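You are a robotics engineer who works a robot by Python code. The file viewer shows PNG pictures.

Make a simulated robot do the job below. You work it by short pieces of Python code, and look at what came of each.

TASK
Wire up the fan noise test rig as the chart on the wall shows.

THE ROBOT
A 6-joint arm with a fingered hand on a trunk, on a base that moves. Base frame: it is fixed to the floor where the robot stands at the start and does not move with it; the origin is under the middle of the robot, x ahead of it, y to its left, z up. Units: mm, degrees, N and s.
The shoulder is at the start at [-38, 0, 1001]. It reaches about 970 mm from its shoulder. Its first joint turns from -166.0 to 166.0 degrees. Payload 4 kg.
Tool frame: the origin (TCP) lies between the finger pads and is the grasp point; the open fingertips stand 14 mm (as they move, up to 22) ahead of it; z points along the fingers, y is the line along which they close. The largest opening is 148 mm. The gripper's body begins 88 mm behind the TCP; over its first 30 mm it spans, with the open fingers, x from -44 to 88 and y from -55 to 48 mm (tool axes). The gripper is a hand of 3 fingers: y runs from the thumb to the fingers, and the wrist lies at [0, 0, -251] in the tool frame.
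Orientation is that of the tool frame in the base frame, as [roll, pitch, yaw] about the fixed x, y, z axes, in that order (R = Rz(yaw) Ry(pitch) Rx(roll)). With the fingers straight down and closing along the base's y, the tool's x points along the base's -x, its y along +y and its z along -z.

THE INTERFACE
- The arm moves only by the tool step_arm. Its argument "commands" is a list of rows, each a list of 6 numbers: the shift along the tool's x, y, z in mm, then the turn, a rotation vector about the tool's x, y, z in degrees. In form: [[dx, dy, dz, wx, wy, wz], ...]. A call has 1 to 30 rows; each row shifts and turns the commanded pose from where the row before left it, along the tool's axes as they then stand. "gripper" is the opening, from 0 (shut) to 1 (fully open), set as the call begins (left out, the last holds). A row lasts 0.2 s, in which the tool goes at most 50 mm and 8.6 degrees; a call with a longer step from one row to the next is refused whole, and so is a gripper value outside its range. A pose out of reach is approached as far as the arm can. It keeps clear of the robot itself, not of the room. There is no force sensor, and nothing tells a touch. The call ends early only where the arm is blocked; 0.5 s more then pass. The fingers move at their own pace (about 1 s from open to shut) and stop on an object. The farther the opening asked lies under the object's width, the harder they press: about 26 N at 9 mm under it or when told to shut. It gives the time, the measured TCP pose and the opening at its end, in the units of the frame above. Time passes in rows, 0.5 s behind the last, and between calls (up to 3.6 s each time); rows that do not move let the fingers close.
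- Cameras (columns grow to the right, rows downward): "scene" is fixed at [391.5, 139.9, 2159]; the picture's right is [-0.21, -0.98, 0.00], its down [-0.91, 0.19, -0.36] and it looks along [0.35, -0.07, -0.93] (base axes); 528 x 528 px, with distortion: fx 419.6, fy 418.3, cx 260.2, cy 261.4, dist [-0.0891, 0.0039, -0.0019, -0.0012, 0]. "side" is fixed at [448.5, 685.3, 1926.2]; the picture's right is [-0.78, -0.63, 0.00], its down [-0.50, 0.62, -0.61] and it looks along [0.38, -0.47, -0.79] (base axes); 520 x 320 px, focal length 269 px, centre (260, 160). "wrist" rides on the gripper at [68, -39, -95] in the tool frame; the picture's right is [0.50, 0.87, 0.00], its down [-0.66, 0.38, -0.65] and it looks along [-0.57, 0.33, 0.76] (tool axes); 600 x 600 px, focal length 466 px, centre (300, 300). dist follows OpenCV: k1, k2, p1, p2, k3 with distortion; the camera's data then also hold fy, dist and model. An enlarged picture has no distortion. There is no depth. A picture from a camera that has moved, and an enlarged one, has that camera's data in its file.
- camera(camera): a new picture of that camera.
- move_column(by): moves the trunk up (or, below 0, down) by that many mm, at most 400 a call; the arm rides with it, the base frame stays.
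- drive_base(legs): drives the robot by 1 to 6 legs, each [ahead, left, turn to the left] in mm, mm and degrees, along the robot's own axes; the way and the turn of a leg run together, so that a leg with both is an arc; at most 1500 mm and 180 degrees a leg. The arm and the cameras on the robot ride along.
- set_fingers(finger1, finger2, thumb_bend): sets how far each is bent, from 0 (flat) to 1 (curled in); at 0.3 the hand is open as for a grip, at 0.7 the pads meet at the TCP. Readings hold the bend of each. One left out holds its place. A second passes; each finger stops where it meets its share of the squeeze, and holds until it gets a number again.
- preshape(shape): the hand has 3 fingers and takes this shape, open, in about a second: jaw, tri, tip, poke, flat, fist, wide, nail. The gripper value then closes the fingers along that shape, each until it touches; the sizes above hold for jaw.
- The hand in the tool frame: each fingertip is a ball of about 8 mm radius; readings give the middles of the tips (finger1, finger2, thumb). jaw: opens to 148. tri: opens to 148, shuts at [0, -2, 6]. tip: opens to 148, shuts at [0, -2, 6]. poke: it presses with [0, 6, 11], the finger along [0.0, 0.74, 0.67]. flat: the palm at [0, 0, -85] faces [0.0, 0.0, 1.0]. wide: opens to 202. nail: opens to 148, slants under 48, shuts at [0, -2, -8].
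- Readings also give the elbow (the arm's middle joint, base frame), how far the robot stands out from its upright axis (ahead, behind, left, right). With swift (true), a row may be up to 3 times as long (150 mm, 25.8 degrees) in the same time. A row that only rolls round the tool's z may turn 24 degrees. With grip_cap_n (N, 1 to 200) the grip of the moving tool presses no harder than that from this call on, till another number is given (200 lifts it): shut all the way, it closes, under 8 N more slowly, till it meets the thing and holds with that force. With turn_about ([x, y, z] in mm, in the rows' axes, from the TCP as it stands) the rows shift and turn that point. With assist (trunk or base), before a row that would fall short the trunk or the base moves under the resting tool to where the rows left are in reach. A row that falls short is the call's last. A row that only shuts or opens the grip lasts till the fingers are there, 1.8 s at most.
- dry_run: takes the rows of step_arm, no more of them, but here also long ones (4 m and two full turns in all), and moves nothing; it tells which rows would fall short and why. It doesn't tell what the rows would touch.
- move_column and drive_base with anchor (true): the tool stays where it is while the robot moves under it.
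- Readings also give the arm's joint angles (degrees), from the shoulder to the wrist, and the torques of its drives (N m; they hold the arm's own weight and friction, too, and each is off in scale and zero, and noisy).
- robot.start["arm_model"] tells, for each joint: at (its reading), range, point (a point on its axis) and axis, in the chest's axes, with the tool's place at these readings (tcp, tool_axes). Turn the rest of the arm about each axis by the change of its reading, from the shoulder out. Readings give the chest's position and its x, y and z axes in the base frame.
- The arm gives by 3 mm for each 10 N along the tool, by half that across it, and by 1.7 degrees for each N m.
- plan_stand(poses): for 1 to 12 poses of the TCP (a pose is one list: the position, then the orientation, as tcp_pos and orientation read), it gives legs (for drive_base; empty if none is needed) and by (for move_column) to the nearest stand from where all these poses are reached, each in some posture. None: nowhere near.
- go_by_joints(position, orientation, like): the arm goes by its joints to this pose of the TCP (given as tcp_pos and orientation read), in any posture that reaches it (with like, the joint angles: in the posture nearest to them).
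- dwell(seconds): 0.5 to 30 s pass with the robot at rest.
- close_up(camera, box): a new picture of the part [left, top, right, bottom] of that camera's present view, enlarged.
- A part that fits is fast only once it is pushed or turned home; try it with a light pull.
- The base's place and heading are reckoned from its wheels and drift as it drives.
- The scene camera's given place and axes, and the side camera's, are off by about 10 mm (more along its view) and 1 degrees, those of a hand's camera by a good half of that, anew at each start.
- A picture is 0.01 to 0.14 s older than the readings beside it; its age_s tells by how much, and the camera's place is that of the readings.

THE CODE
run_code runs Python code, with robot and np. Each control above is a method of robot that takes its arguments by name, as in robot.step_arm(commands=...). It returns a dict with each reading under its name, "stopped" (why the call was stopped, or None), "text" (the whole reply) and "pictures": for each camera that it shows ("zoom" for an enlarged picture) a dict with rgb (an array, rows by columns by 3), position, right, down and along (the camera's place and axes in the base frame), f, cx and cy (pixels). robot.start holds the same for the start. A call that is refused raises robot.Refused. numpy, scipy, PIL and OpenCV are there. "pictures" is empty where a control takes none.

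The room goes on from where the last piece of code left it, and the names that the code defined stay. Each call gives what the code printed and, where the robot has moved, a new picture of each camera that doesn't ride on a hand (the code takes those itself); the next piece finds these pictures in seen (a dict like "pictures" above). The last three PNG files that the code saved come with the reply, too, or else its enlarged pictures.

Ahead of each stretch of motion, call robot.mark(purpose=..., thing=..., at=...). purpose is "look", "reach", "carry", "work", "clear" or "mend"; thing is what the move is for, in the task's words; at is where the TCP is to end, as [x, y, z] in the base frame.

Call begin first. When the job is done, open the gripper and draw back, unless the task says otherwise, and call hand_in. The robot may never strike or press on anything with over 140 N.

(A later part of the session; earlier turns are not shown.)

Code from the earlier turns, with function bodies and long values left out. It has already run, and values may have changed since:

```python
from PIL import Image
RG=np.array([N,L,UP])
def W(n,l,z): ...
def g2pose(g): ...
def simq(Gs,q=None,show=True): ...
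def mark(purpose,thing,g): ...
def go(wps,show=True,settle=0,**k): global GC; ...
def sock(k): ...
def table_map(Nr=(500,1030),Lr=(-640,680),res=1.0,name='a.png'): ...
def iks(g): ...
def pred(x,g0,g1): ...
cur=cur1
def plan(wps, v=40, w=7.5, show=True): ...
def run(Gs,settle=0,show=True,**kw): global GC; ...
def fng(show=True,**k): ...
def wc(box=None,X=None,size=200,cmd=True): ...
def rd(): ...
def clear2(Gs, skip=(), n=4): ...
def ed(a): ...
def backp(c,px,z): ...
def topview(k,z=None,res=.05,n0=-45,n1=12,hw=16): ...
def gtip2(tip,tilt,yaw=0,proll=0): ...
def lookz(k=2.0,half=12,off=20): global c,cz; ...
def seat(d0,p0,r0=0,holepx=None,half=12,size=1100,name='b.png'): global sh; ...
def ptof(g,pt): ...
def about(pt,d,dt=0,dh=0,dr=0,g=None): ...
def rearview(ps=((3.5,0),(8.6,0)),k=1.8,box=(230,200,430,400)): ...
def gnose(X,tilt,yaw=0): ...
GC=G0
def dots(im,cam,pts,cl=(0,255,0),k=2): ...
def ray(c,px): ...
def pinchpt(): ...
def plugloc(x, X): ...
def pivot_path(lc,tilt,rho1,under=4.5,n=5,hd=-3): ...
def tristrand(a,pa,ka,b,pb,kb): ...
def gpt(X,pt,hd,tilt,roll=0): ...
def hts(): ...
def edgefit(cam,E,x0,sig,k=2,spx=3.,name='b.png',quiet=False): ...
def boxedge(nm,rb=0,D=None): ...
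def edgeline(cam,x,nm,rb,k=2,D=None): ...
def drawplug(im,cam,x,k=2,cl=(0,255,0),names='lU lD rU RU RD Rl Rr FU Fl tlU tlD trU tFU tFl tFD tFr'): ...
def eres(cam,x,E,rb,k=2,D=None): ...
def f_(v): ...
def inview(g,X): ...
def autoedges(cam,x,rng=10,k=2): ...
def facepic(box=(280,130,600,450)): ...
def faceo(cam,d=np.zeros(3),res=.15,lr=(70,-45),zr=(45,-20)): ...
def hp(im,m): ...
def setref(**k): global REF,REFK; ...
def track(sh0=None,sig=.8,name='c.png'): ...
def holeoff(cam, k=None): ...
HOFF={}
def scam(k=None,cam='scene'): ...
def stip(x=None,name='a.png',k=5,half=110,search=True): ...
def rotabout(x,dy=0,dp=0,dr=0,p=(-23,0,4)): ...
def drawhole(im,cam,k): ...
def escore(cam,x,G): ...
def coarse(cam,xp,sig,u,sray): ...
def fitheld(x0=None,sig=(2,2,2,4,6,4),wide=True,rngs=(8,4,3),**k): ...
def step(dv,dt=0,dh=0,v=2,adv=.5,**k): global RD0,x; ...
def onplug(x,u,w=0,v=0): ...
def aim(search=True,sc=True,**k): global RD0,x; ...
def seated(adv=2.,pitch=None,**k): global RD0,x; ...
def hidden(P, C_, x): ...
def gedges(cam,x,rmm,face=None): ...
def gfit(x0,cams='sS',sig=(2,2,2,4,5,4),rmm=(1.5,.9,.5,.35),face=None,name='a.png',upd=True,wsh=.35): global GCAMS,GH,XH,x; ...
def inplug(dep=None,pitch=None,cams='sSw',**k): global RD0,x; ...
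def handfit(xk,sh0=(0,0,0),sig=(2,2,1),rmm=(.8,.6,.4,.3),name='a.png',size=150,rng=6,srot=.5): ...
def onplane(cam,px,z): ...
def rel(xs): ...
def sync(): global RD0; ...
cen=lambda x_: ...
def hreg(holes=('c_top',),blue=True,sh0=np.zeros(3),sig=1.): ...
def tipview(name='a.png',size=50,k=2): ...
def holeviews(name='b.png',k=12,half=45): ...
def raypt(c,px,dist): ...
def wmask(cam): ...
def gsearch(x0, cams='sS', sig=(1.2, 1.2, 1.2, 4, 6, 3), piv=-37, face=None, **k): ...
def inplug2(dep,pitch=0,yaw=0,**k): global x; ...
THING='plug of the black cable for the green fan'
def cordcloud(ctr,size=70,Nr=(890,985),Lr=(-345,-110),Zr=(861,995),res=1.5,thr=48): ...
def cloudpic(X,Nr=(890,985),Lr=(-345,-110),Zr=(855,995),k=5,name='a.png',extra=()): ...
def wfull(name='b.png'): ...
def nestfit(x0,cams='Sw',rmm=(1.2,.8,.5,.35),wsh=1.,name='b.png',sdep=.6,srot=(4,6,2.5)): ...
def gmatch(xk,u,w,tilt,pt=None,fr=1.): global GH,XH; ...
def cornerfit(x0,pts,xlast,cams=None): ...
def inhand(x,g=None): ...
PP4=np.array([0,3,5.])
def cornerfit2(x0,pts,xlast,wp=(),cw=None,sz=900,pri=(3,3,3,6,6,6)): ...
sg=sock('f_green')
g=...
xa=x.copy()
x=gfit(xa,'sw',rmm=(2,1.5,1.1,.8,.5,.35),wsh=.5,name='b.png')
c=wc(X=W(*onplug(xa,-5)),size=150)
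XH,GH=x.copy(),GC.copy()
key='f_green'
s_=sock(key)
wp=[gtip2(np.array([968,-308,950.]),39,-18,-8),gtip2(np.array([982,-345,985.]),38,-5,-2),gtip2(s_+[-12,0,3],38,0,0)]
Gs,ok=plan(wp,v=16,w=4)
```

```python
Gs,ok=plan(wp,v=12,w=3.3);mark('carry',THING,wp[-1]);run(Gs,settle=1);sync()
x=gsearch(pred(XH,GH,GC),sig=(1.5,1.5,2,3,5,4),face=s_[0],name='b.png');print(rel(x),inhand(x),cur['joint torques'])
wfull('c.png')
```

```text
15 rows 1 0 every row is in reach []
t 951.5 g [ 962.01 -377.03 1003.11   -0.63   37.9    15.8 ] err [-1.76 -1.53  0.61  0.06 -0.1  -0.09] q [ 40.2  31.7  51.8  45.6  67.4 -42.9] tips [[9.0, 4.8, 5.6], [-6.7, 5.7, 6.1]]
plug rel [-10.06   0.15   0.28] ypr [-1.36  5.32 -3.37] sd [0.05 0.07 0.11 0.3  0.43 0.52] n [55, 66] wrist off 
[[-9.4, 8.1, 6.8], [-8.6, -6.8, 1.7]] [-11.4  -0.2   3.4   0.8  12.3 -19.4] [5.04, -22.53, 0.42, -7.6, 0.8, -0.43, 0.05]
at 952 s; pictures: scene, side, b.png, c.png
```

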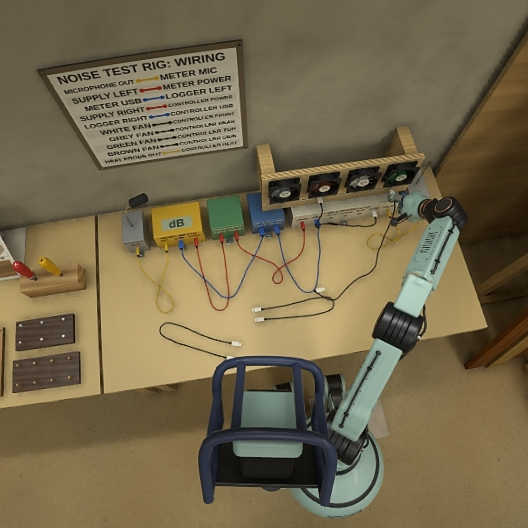

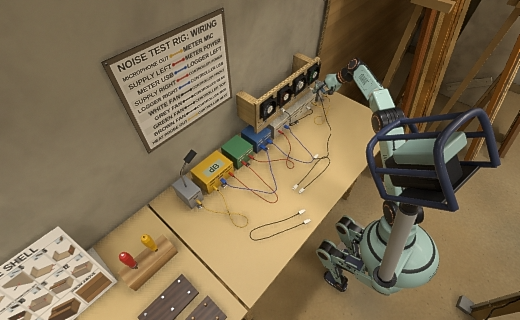

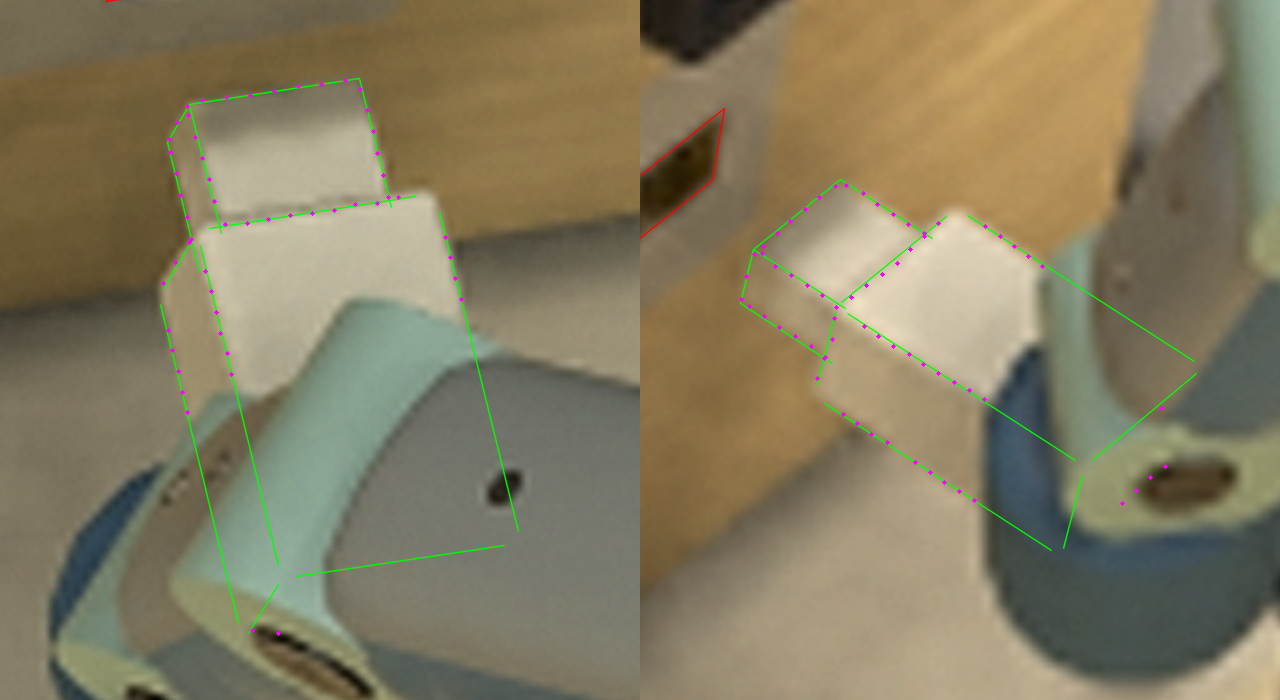

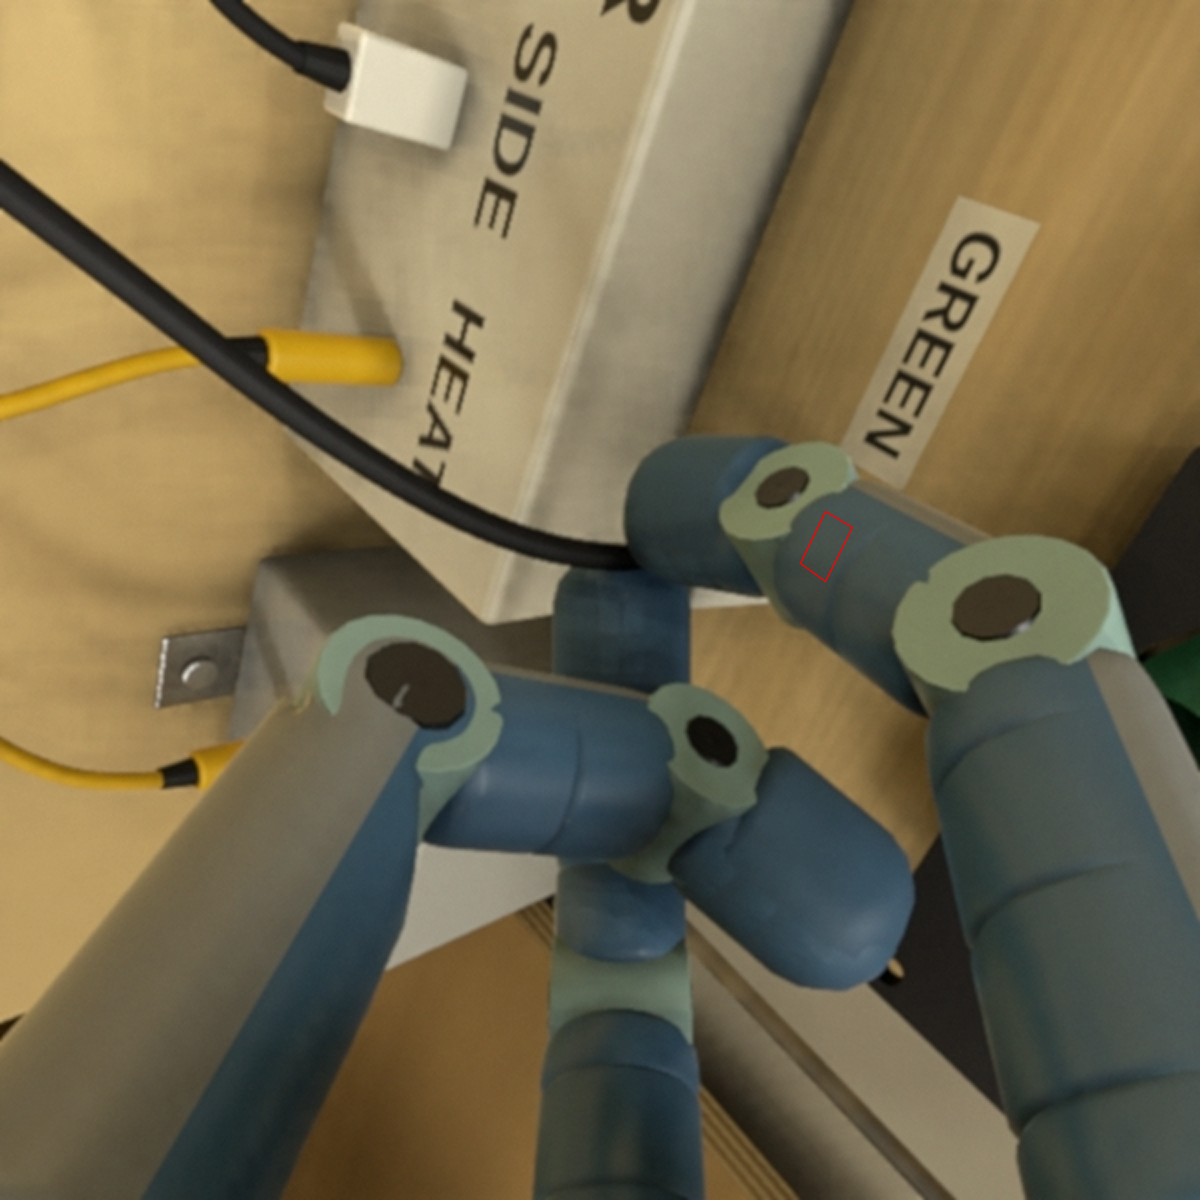

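```python
print(HOFF);holeviews(k=10,half=55)
for dep,tl in ((0,35),(0,37),(5,37),(9,39),(12,41),(15,44),(15,46)):
    g0_=gtip2(s_+[0,0,0],36,0,0);g=about(PP4,np.array([dep,0,dep*.25]),dt=tl-36,g=g0_);print(dep,tl,clear2([g])[:3])
```

```text
{('c_side', 'scene'): array([0. , 0.2]), ('c_side', 'side'): array([-1.2,  0.4]), ('c_front', 'scene'): array([0.2, 0. ]), ('c_front', 'side'): array([-0.4,  0.2]), ('c_rear', 'scene'): array([-0.4,  0.2]), ('c_rear', 'side'): array([-0.6,  0.4]), ('c_top', 'scene'): array([ 0. , -0.4]), ('c_top', 'side'): array([-1.2,  0.4]), ('f_grey', 'side'): array([-0.4,  0.4]), ('f_brown', 'side'): array([ 0.8, -0.8]), ('f_white', 'side'): array([0.4, 0. ]), ('f_green', 'side'): array([ 0.4, -1.2]), ('f_brown', 'scene'): array([ 2.3, -0.6])}
0 35 [(12.3, 'fans', 'thtip'), (13.7, 'fans', 'f1dippip'), (19.4, 'fans', 'f2pip')]
0 37 [(13.7, 'fans', 'thtip'), (15.0, 'fans', 'f1dippip'), (21.0, 'fans', 'f2pip')]
5 37 [(8.6, 'fans', 'thtip'), (10.0, 'fans', 'f1dippip'), (16.0, 'fans', 'f2pip')]
9 39 [(5.8, 'fans', 'thtip'), (7.3, 'fans', 'f1dippip'), (13.7, 'fans', 'f2pip')]
12 41 [(4.2, 'fans', 'thtip'), (5.6, 'fans', 'f1dippip'), (12.4, 'fans', 'f2pip')]
15 44 [(3.2, 'fans', 'thtip'), (4.1, 'fans', 'f1dippip'), (11.8, 'fans', 'f2pip')]
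15 46 [(4.6, 'fans', 'thtip'), (5.0, 'fans', 'f1dippip'), (13.5, 'fans', 'f2pip')]
at 952 s; pictures: b.png
```

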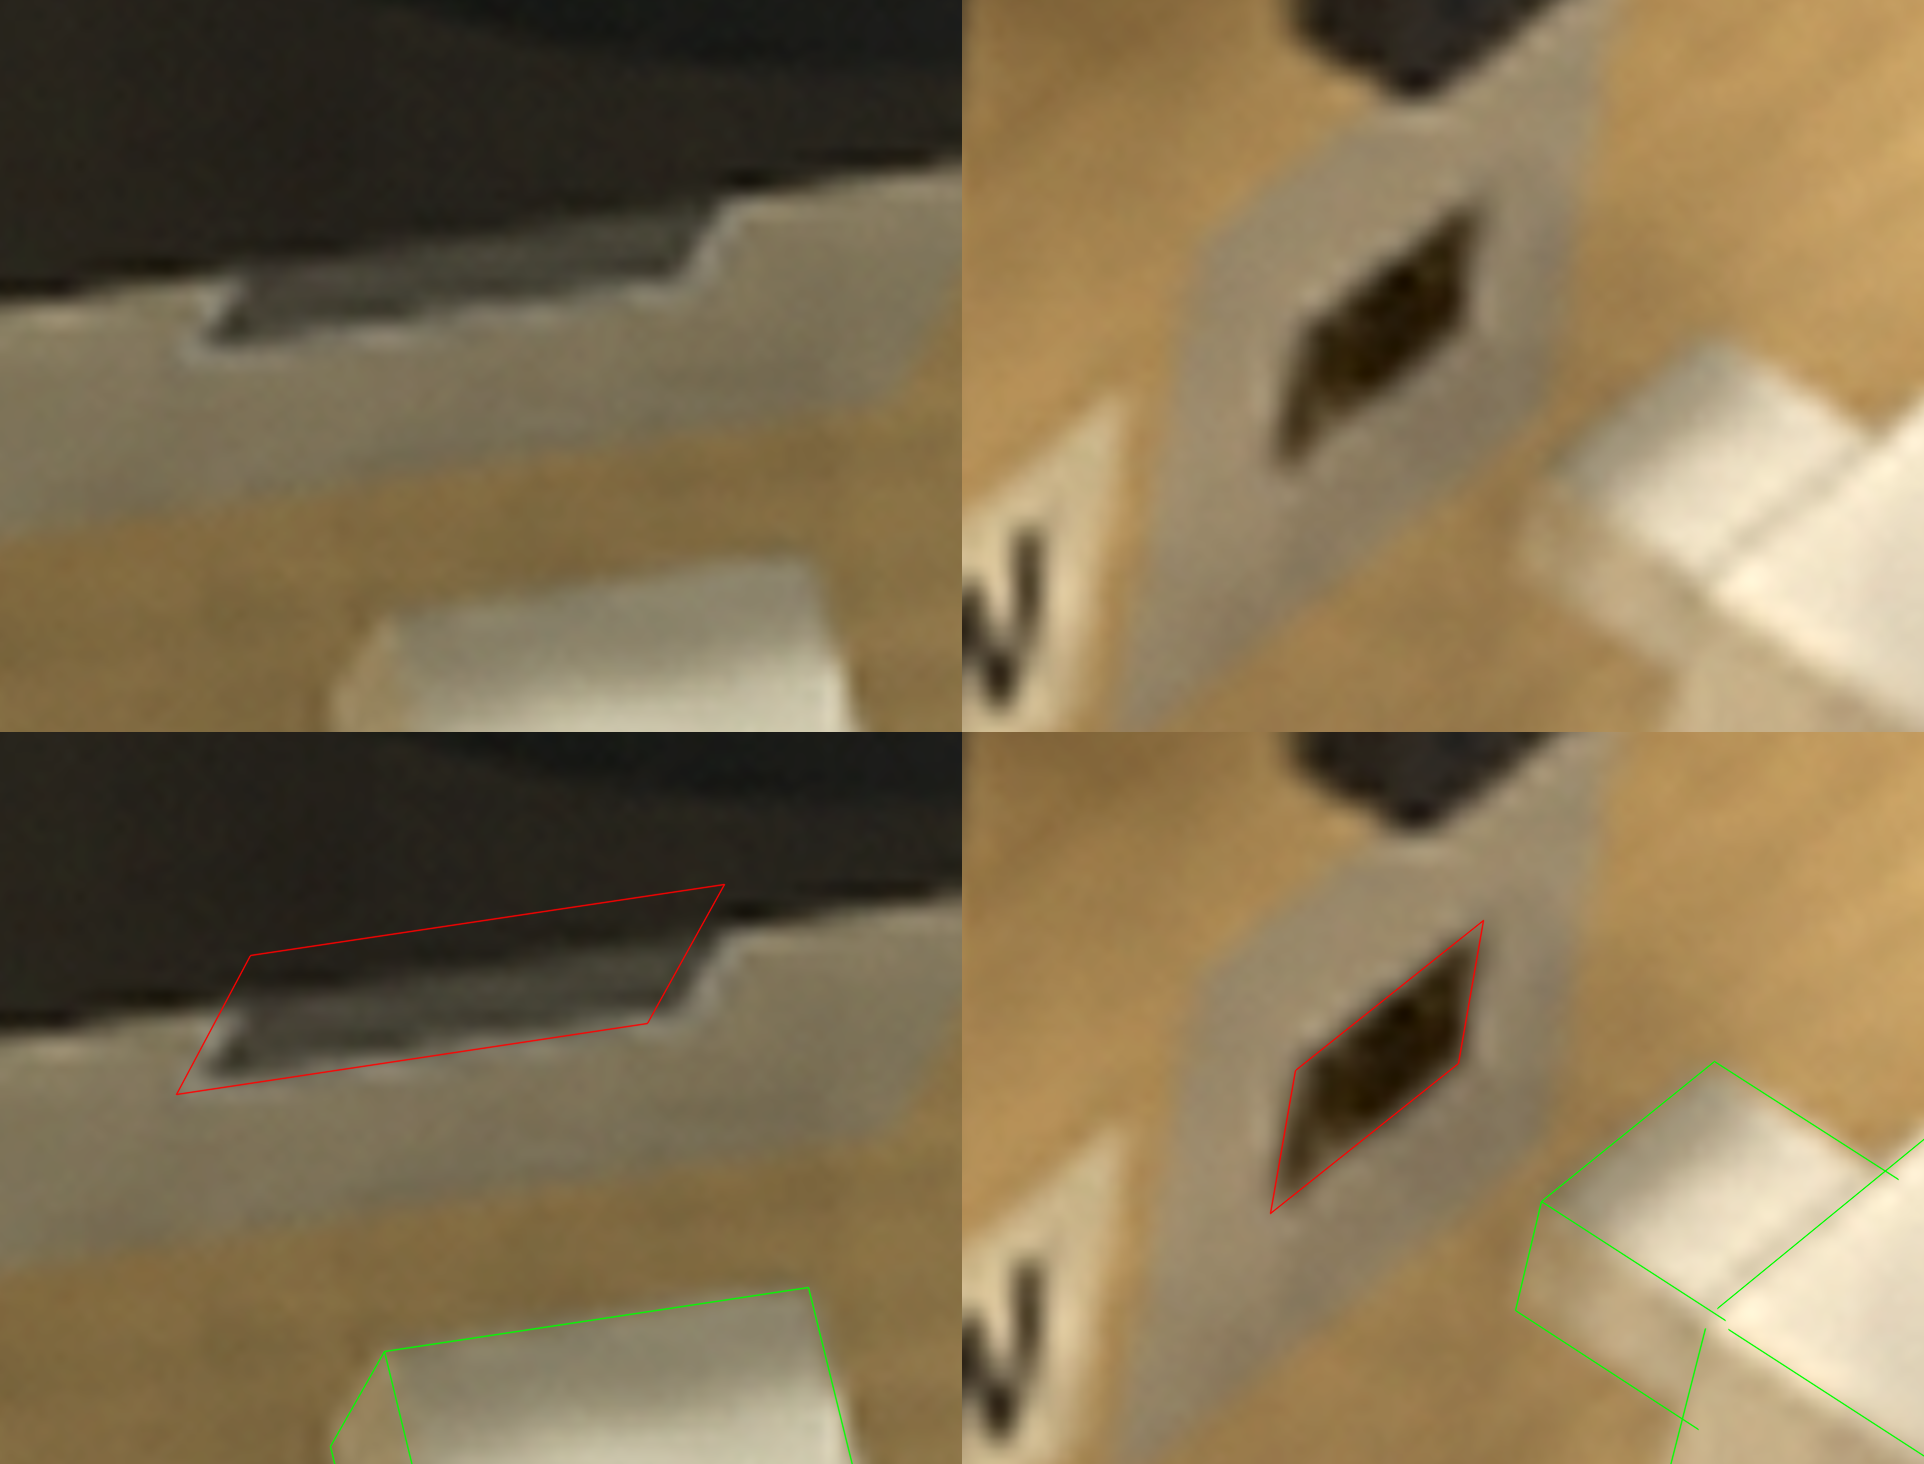

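```python
HOFF[key,'scene']=np.array([3.0,-1.1]);x=gfit(x,'sS',rmm=(1,.8,.5,.35),face=s_[0],name='a.png')
g=gtip2(s_+[-1.5,0,0],36,0,0);print(g);mark('work',THING,about(PP4,np.array([16,0,4.]),g=g))
go([g],cmd=True,v=3.5,w=2,settle=1)
x=gfit(pred(XH,GH,GC),'sS',sig=(1,1,1,1.5,2,1.5),rmm=(1.5,1,.8,.5,.35),face=s_[0],name='a.png');print(rel(x),cur['joint torques']);holeviews(k=10,half=55)
```

```text
plug rel [-10.76   1.32   1.25] ypr [-1.36  5.08 -3.65] sd [0.05 0.07 0.11 0.29 0.42 0.51] n [56, 66] wrist off 
[ 972.98 -378.4  1003.26    0.32   36.     19.55]
t 952.6 g [ 970.97 -380.15 1003.34    0.07   35.9    19.7 ] err [-2.01 -1.76  0.08 -0.26 -0.1   0.15] q [ 40.6  38.7  38.7  45.6  75.9 -37.3] tips [[9.0, 4.8, 5.6], [-6.7, 5.7, 6.1]]
plug rel [-1.51 -0.58 -0.15] ypr [-0.69  2.6   1.  ] sd [0.06 0.08 0.12 0.34 0.45 0.48] n [40, 64] wrist off 
[[-8.9, 7.2, 5.2], [-7.9, -7.7, 0.3]] [4.57, -23.26, 0.76, -7.49, 0.72, -0.28, 0.09]
at 953 s; pictures: scene, side, a.png, b.png
```

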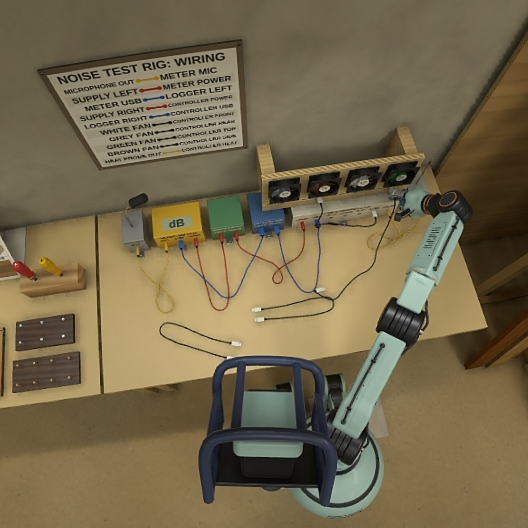

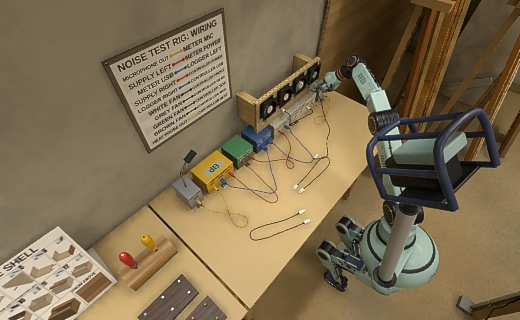

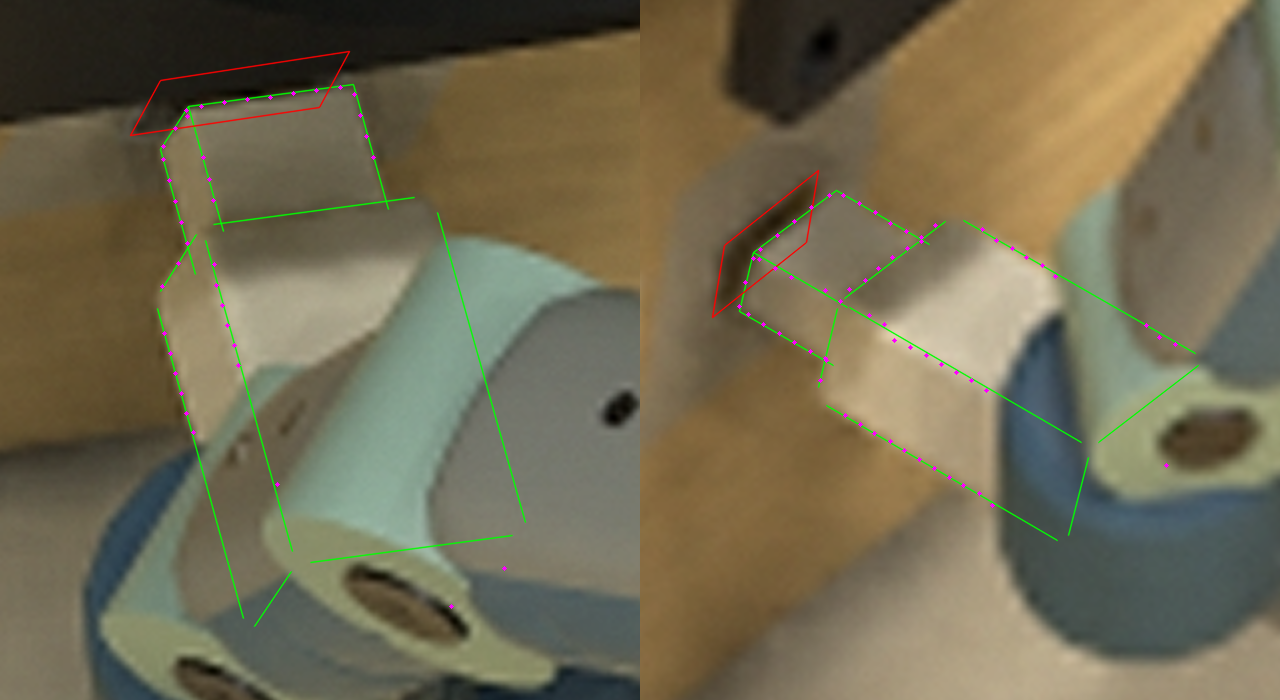

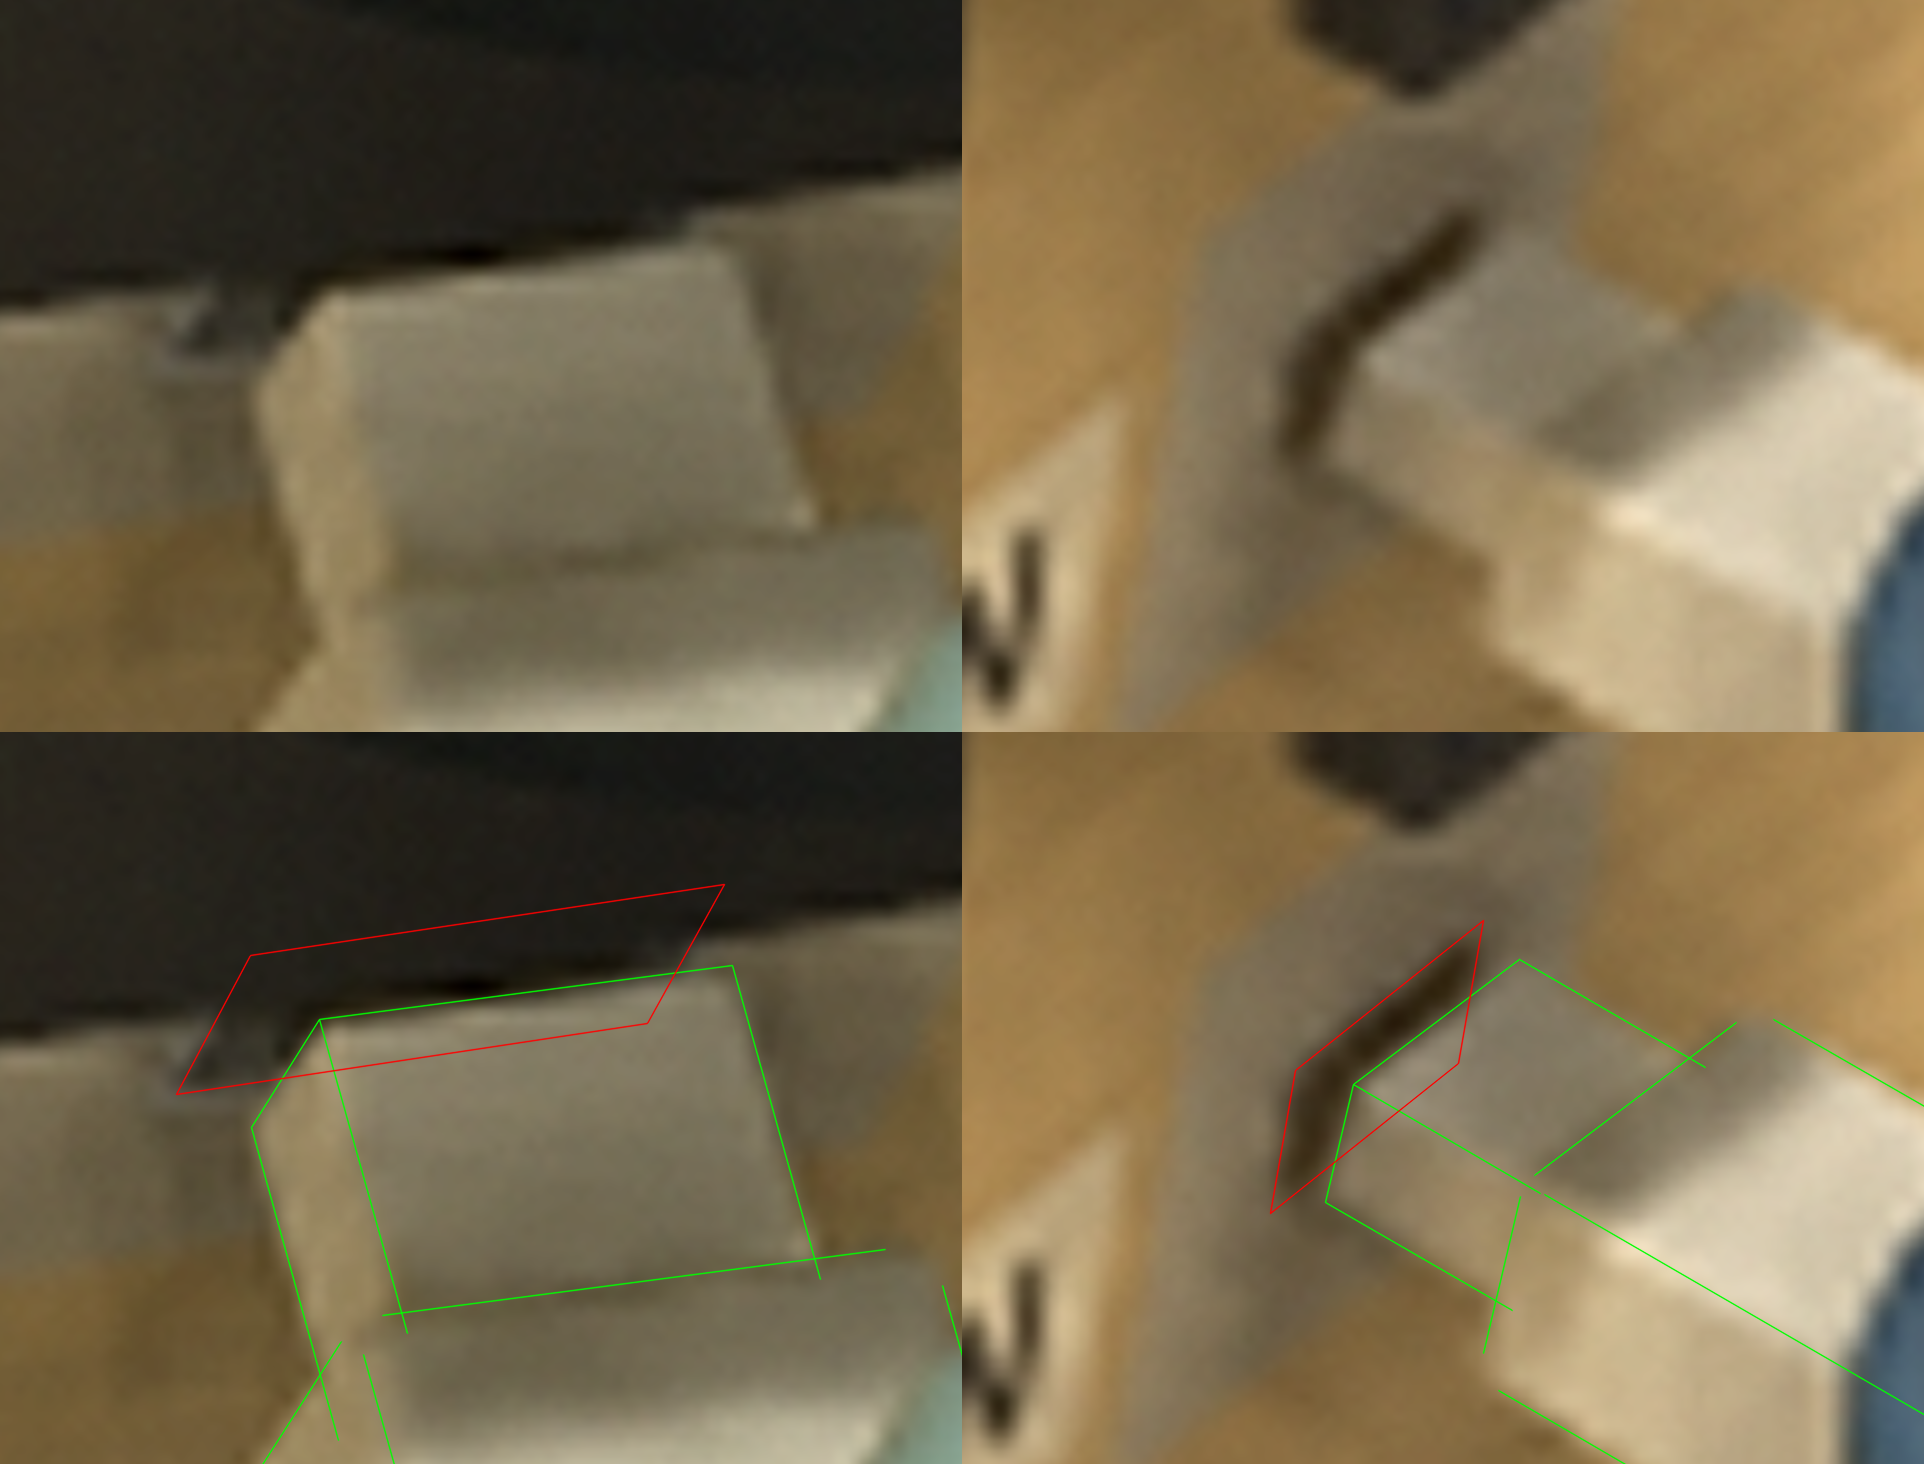

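```python
pp=pinchpt();yv=RG@g2pose(GC)[1][:,1];upv=np.r_[0,yv[1:]];upv/=np.linalg.norm(upv);print(upv)
c0=np.array([0,.55,.15])
go([about(pp,c0+[1,0,0]),about(pp,c0+[3,0,0]),about(pp,c0+[9.6,0,0]+2.3*upv,dt=2.5)],cmd=True,v=2,w=1)
inplug2(3.5,1)
```

```text
[ 0.   -0.33  0.94]
t 954.4 g [ 978.48 -381.7  1004.9     0.57   38.1    19.5 ] err [-3.56 -3.2  -0.42  0.24 -0.4  -0.05] q [ 40.5  38.6  39.6  47.1  73.8 -38.5] tips [[8.3, 2.9, 4.9], [-6.8, 3.1, 5.1]]
plug rel [ 2.79 -0.04  0.38] ypr [1.85 3.74 0.99] sd [0.09 0.17 0.24 0.73 0.89 0.72] n [16, 35] wrist off 
[[-5.1, 7.6, 6.7], [-5.5, -6.7, 1.9]] [3.13, -24.2, 0.44, -8.61, 1.64, -1.46, 0.07] [[8.3, 2.9, 4.9], [-6.8, 3.1, 5.1]] [(6.2, 'fans', 'thtip'), (7.9, 'fans', 'f1dippip')]
at 954 s; pictures: scene, side, a.png
```

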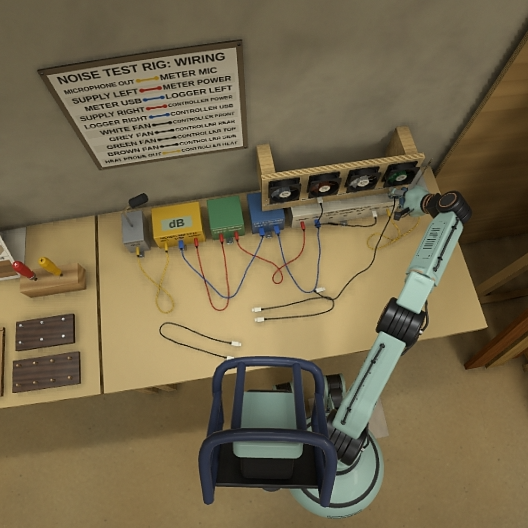

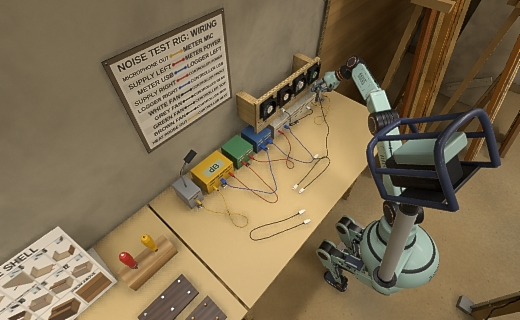

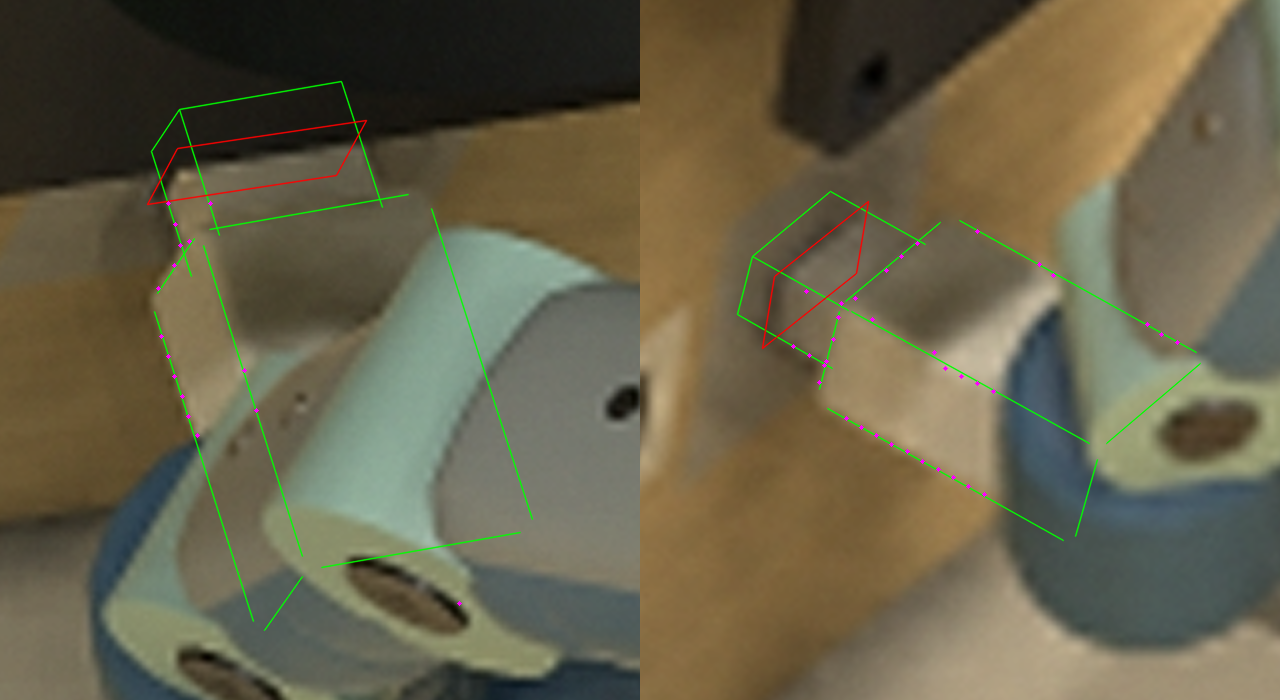

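```python
pp=pinchpt()
g1=about(pp,np.array([2.5,.5,1.2])+.5*upv,dt=1.5);g2=about(pp,np.array([7.5,1.1,1.6])+1.4*upv,dt=4.5);print(clear2([g2])[:2])
go([g1,g2],cmd=True,v=2,w=1.2)
inplug2(6,1);holeviews(k=10,half=55)
```

```text
[(1.2, 'fans', 'thtip'), (3.2, 'fans', 'f1dippip')]
t 956.0 g [ 984.43 -380.7  1007.42    0.17   42.7    19.7 ] err [-4.1  -2.96 -0.44 -0.16 -0.3   0.15] q [ 40.5  35.4  47.3  51.6  67.2 -42.8] tips [[8.7, -0.1, 4.2], [-9.0, 0.6, 4.9]]
plug rel [ 8.31 -0.19  0.17] ypr [ 0.04 -0.08  2.02] sd [0.11 0.28 0.32 1.11 1.16 0.71] n [9, 26] wrist off 
[[-6.4, 8.3, 6.0], [-5.3, -8.6, 0.6]] [1.24, -24.37, 0.69, -9.67, 2.18, -1.51, 0.11] [[8.7, -0.1, 4.2], [-9.0, 0.6, 4.9]] [(1.2, 'fans', 'thtip'), (4.1, 'fans', 'f1dippip')]
at 956 s; pictures: scene, side, a.png, b.png
```

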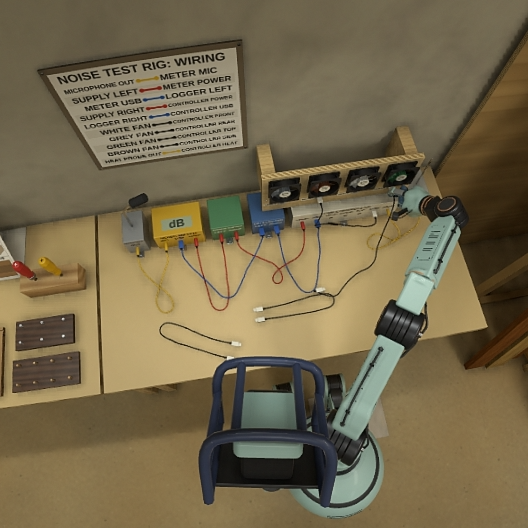

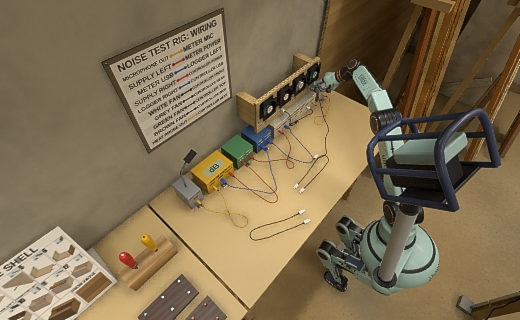

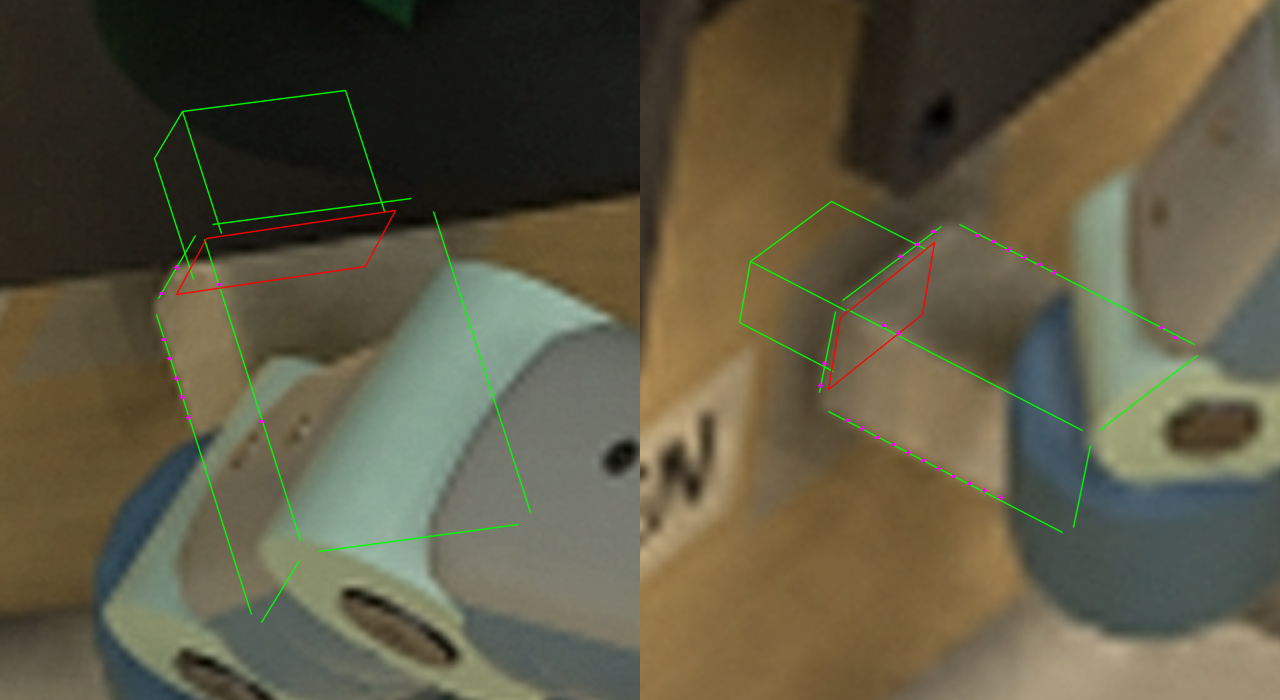

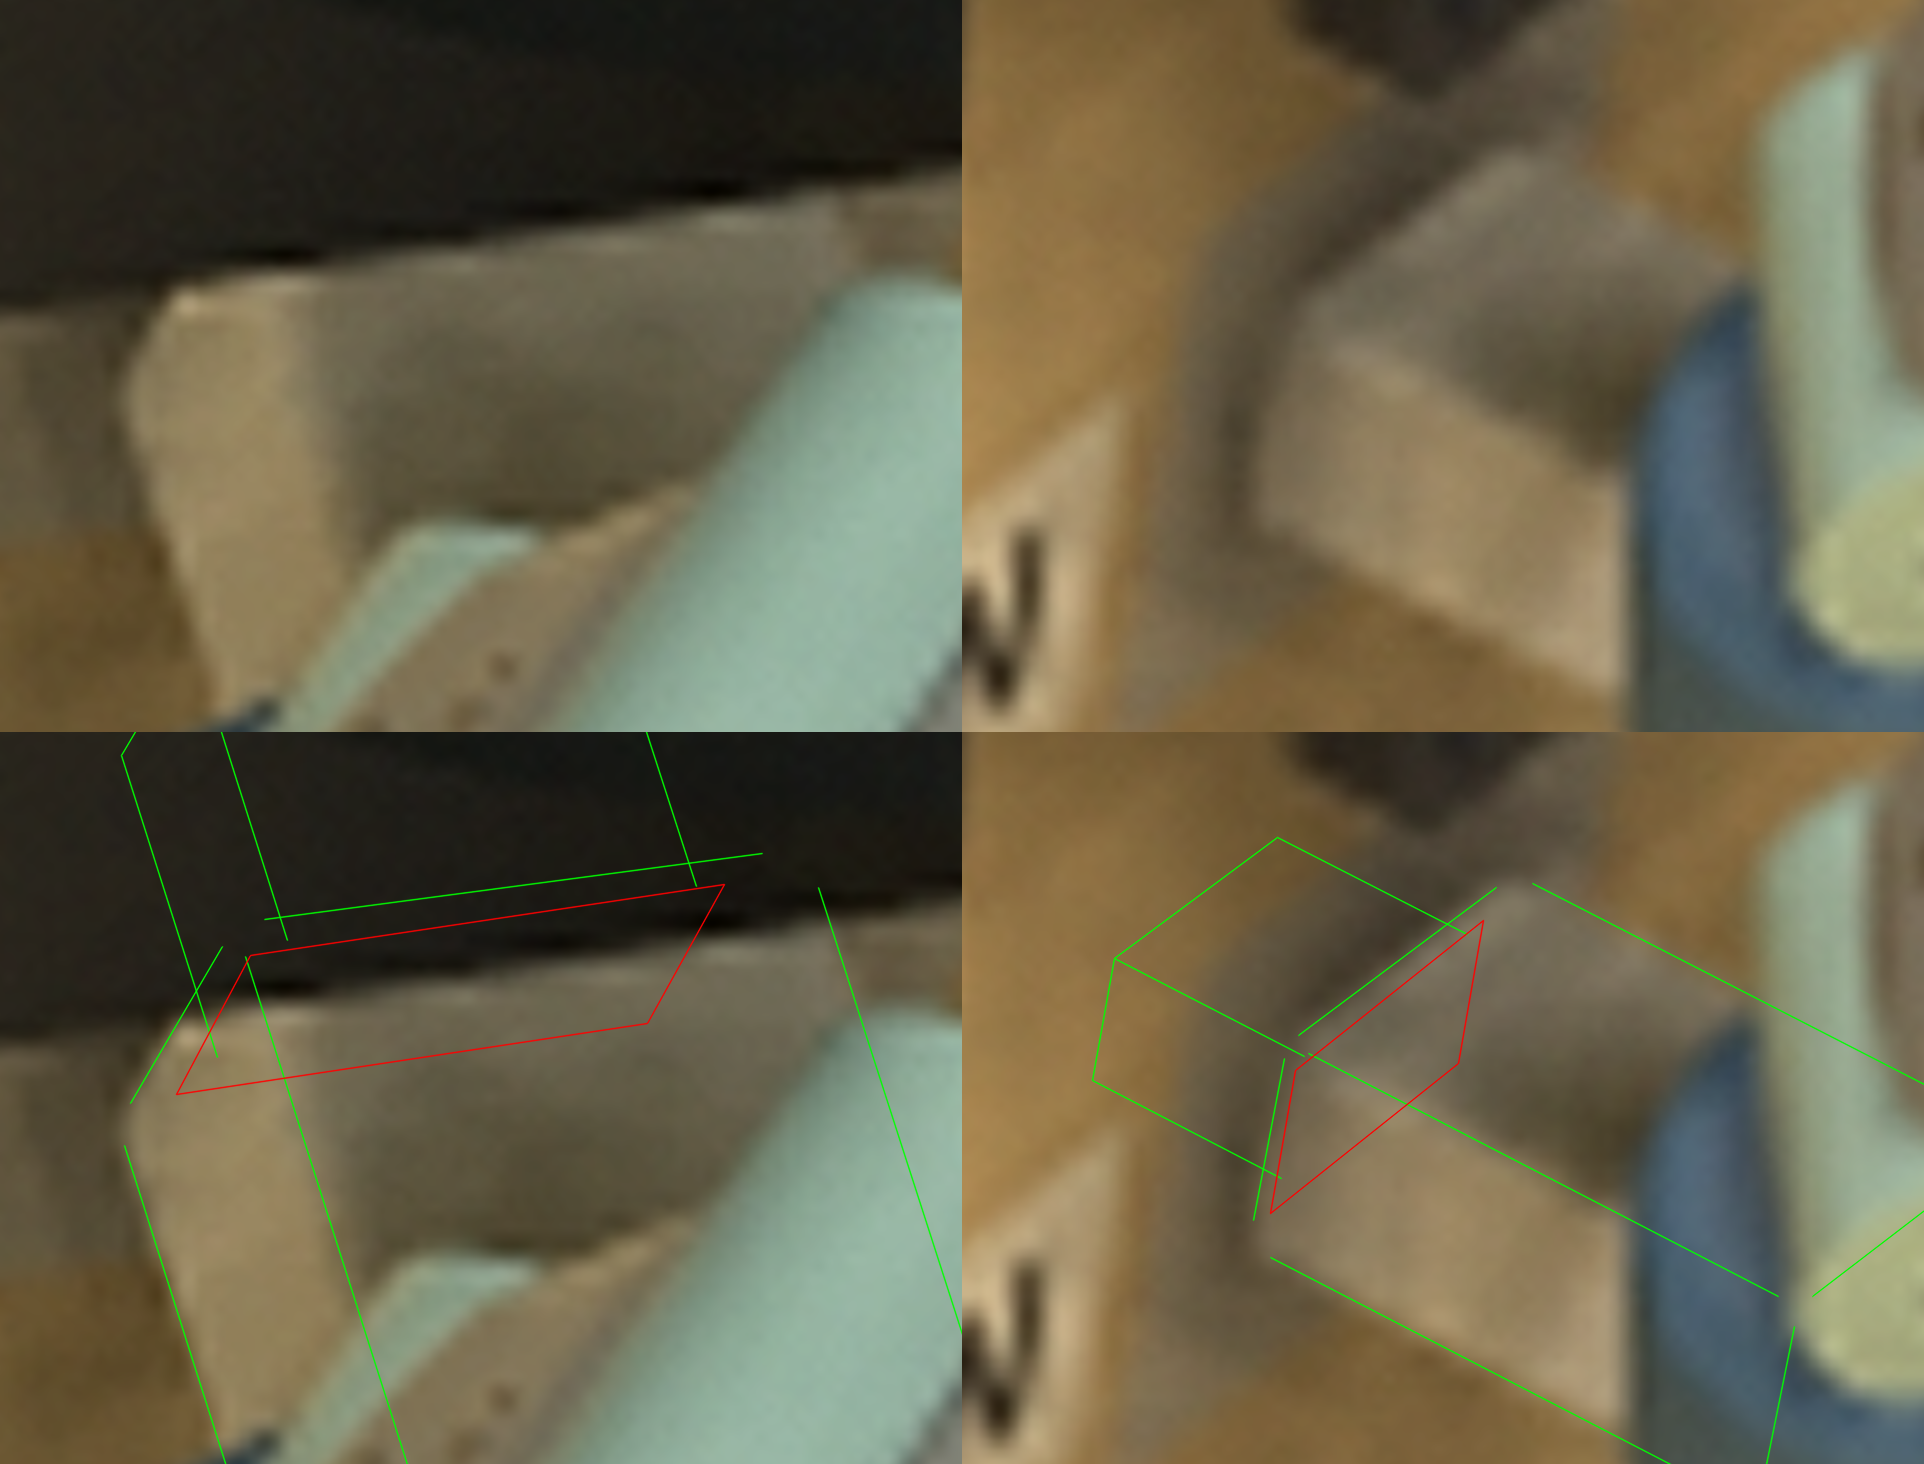

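```python
pp=pinchpt();gb=about(pp,np.array([-9.5,0,0])-3.4*upv);mark('clear',THING,about(pp,np.array([-70,0,20.])))
go([gb],cmd=True,v=5);print(cur['joint torques'])
inplug2(8,0)
im=table_map((620,860),(-200,280),.5) if 0 else None
```

```text
t 957.5 g [ 979.06 -379.78 1003.12    0.27   42.8    19.7 ] err [ 0.03 -3.16 -1.53 -0.06 -0.2   0.15] q [ 40.8  33.6  51.3  52.7  65.9 -45.1] tips [[8.1, 5.6, 7.8], [-8.2, 5.8, 7.0]]
[4.7, -23.3, 0.8, -7.36, 0.77, -0.11, 0.04]
plug rel [6.42 0.07 0.32] ypr [0.42 1.75 0.46] sd [0.07 0.16 0.23 0.62 0.81 0.57] n [25, 37] wrist off 
[[-7.1, 8.2, 5.0], [-7.7, -7.4, 0.4]] [4.7, -23.3, 0.8, -7.36, 0.77, -0.11, 0.04] [[8.1, 5.6, 7.8], [-8.2, 5.8, 7.0]] [(11.2, 'fans', 'thtip'), (11.5, 'fans', 'f1dippip')]
at 958 s; pictures: scene, side, a.png
```

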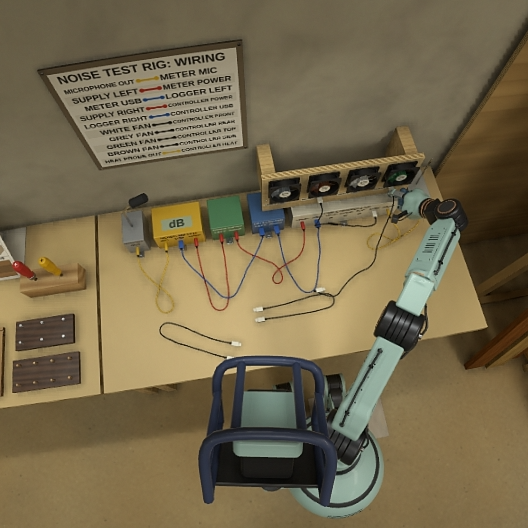

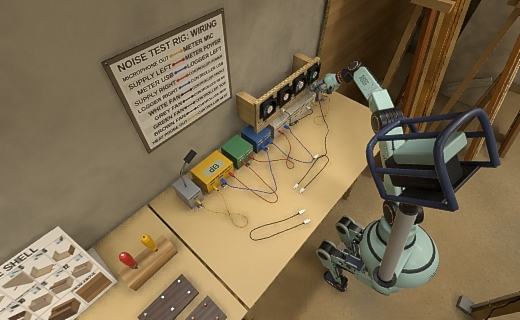

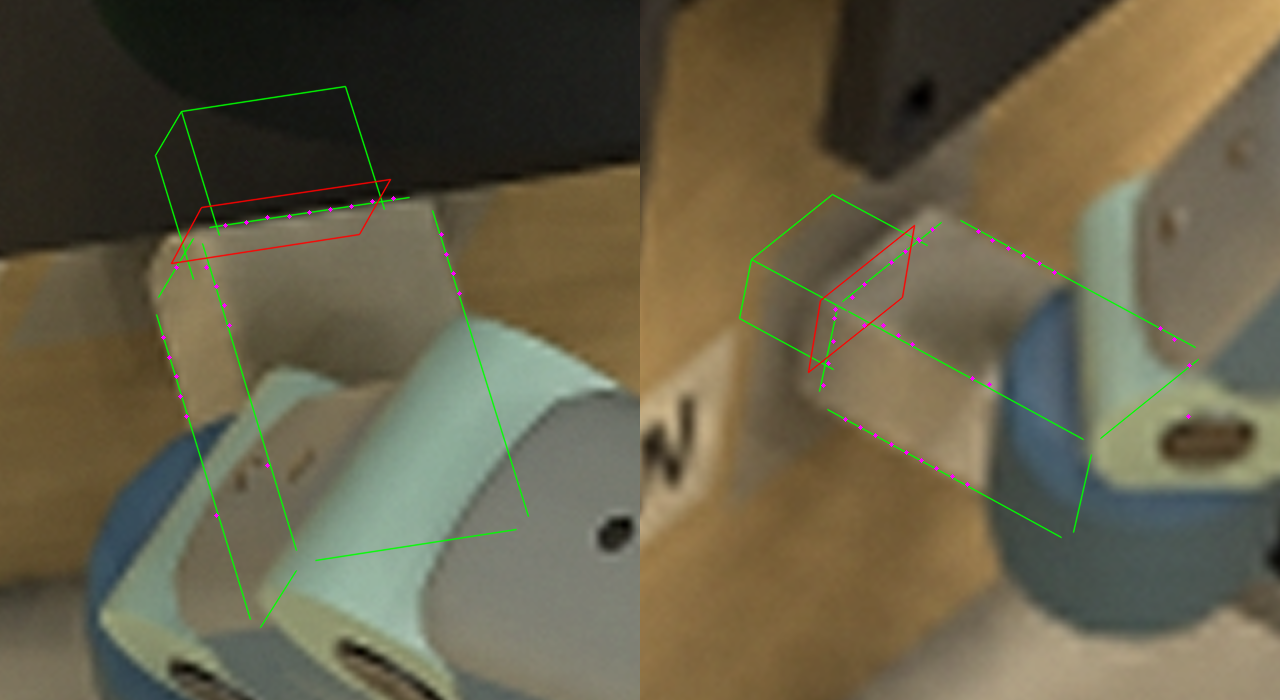

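```python
XH=np.r_[s_+[8,0,0],0,0,0];GH=GC.copy();holeviews(k=10,half=55)
tl=table_map((560,1000),(-420,330),.5)
```

```text
at 958 s; pictures: b.png, a.png
```

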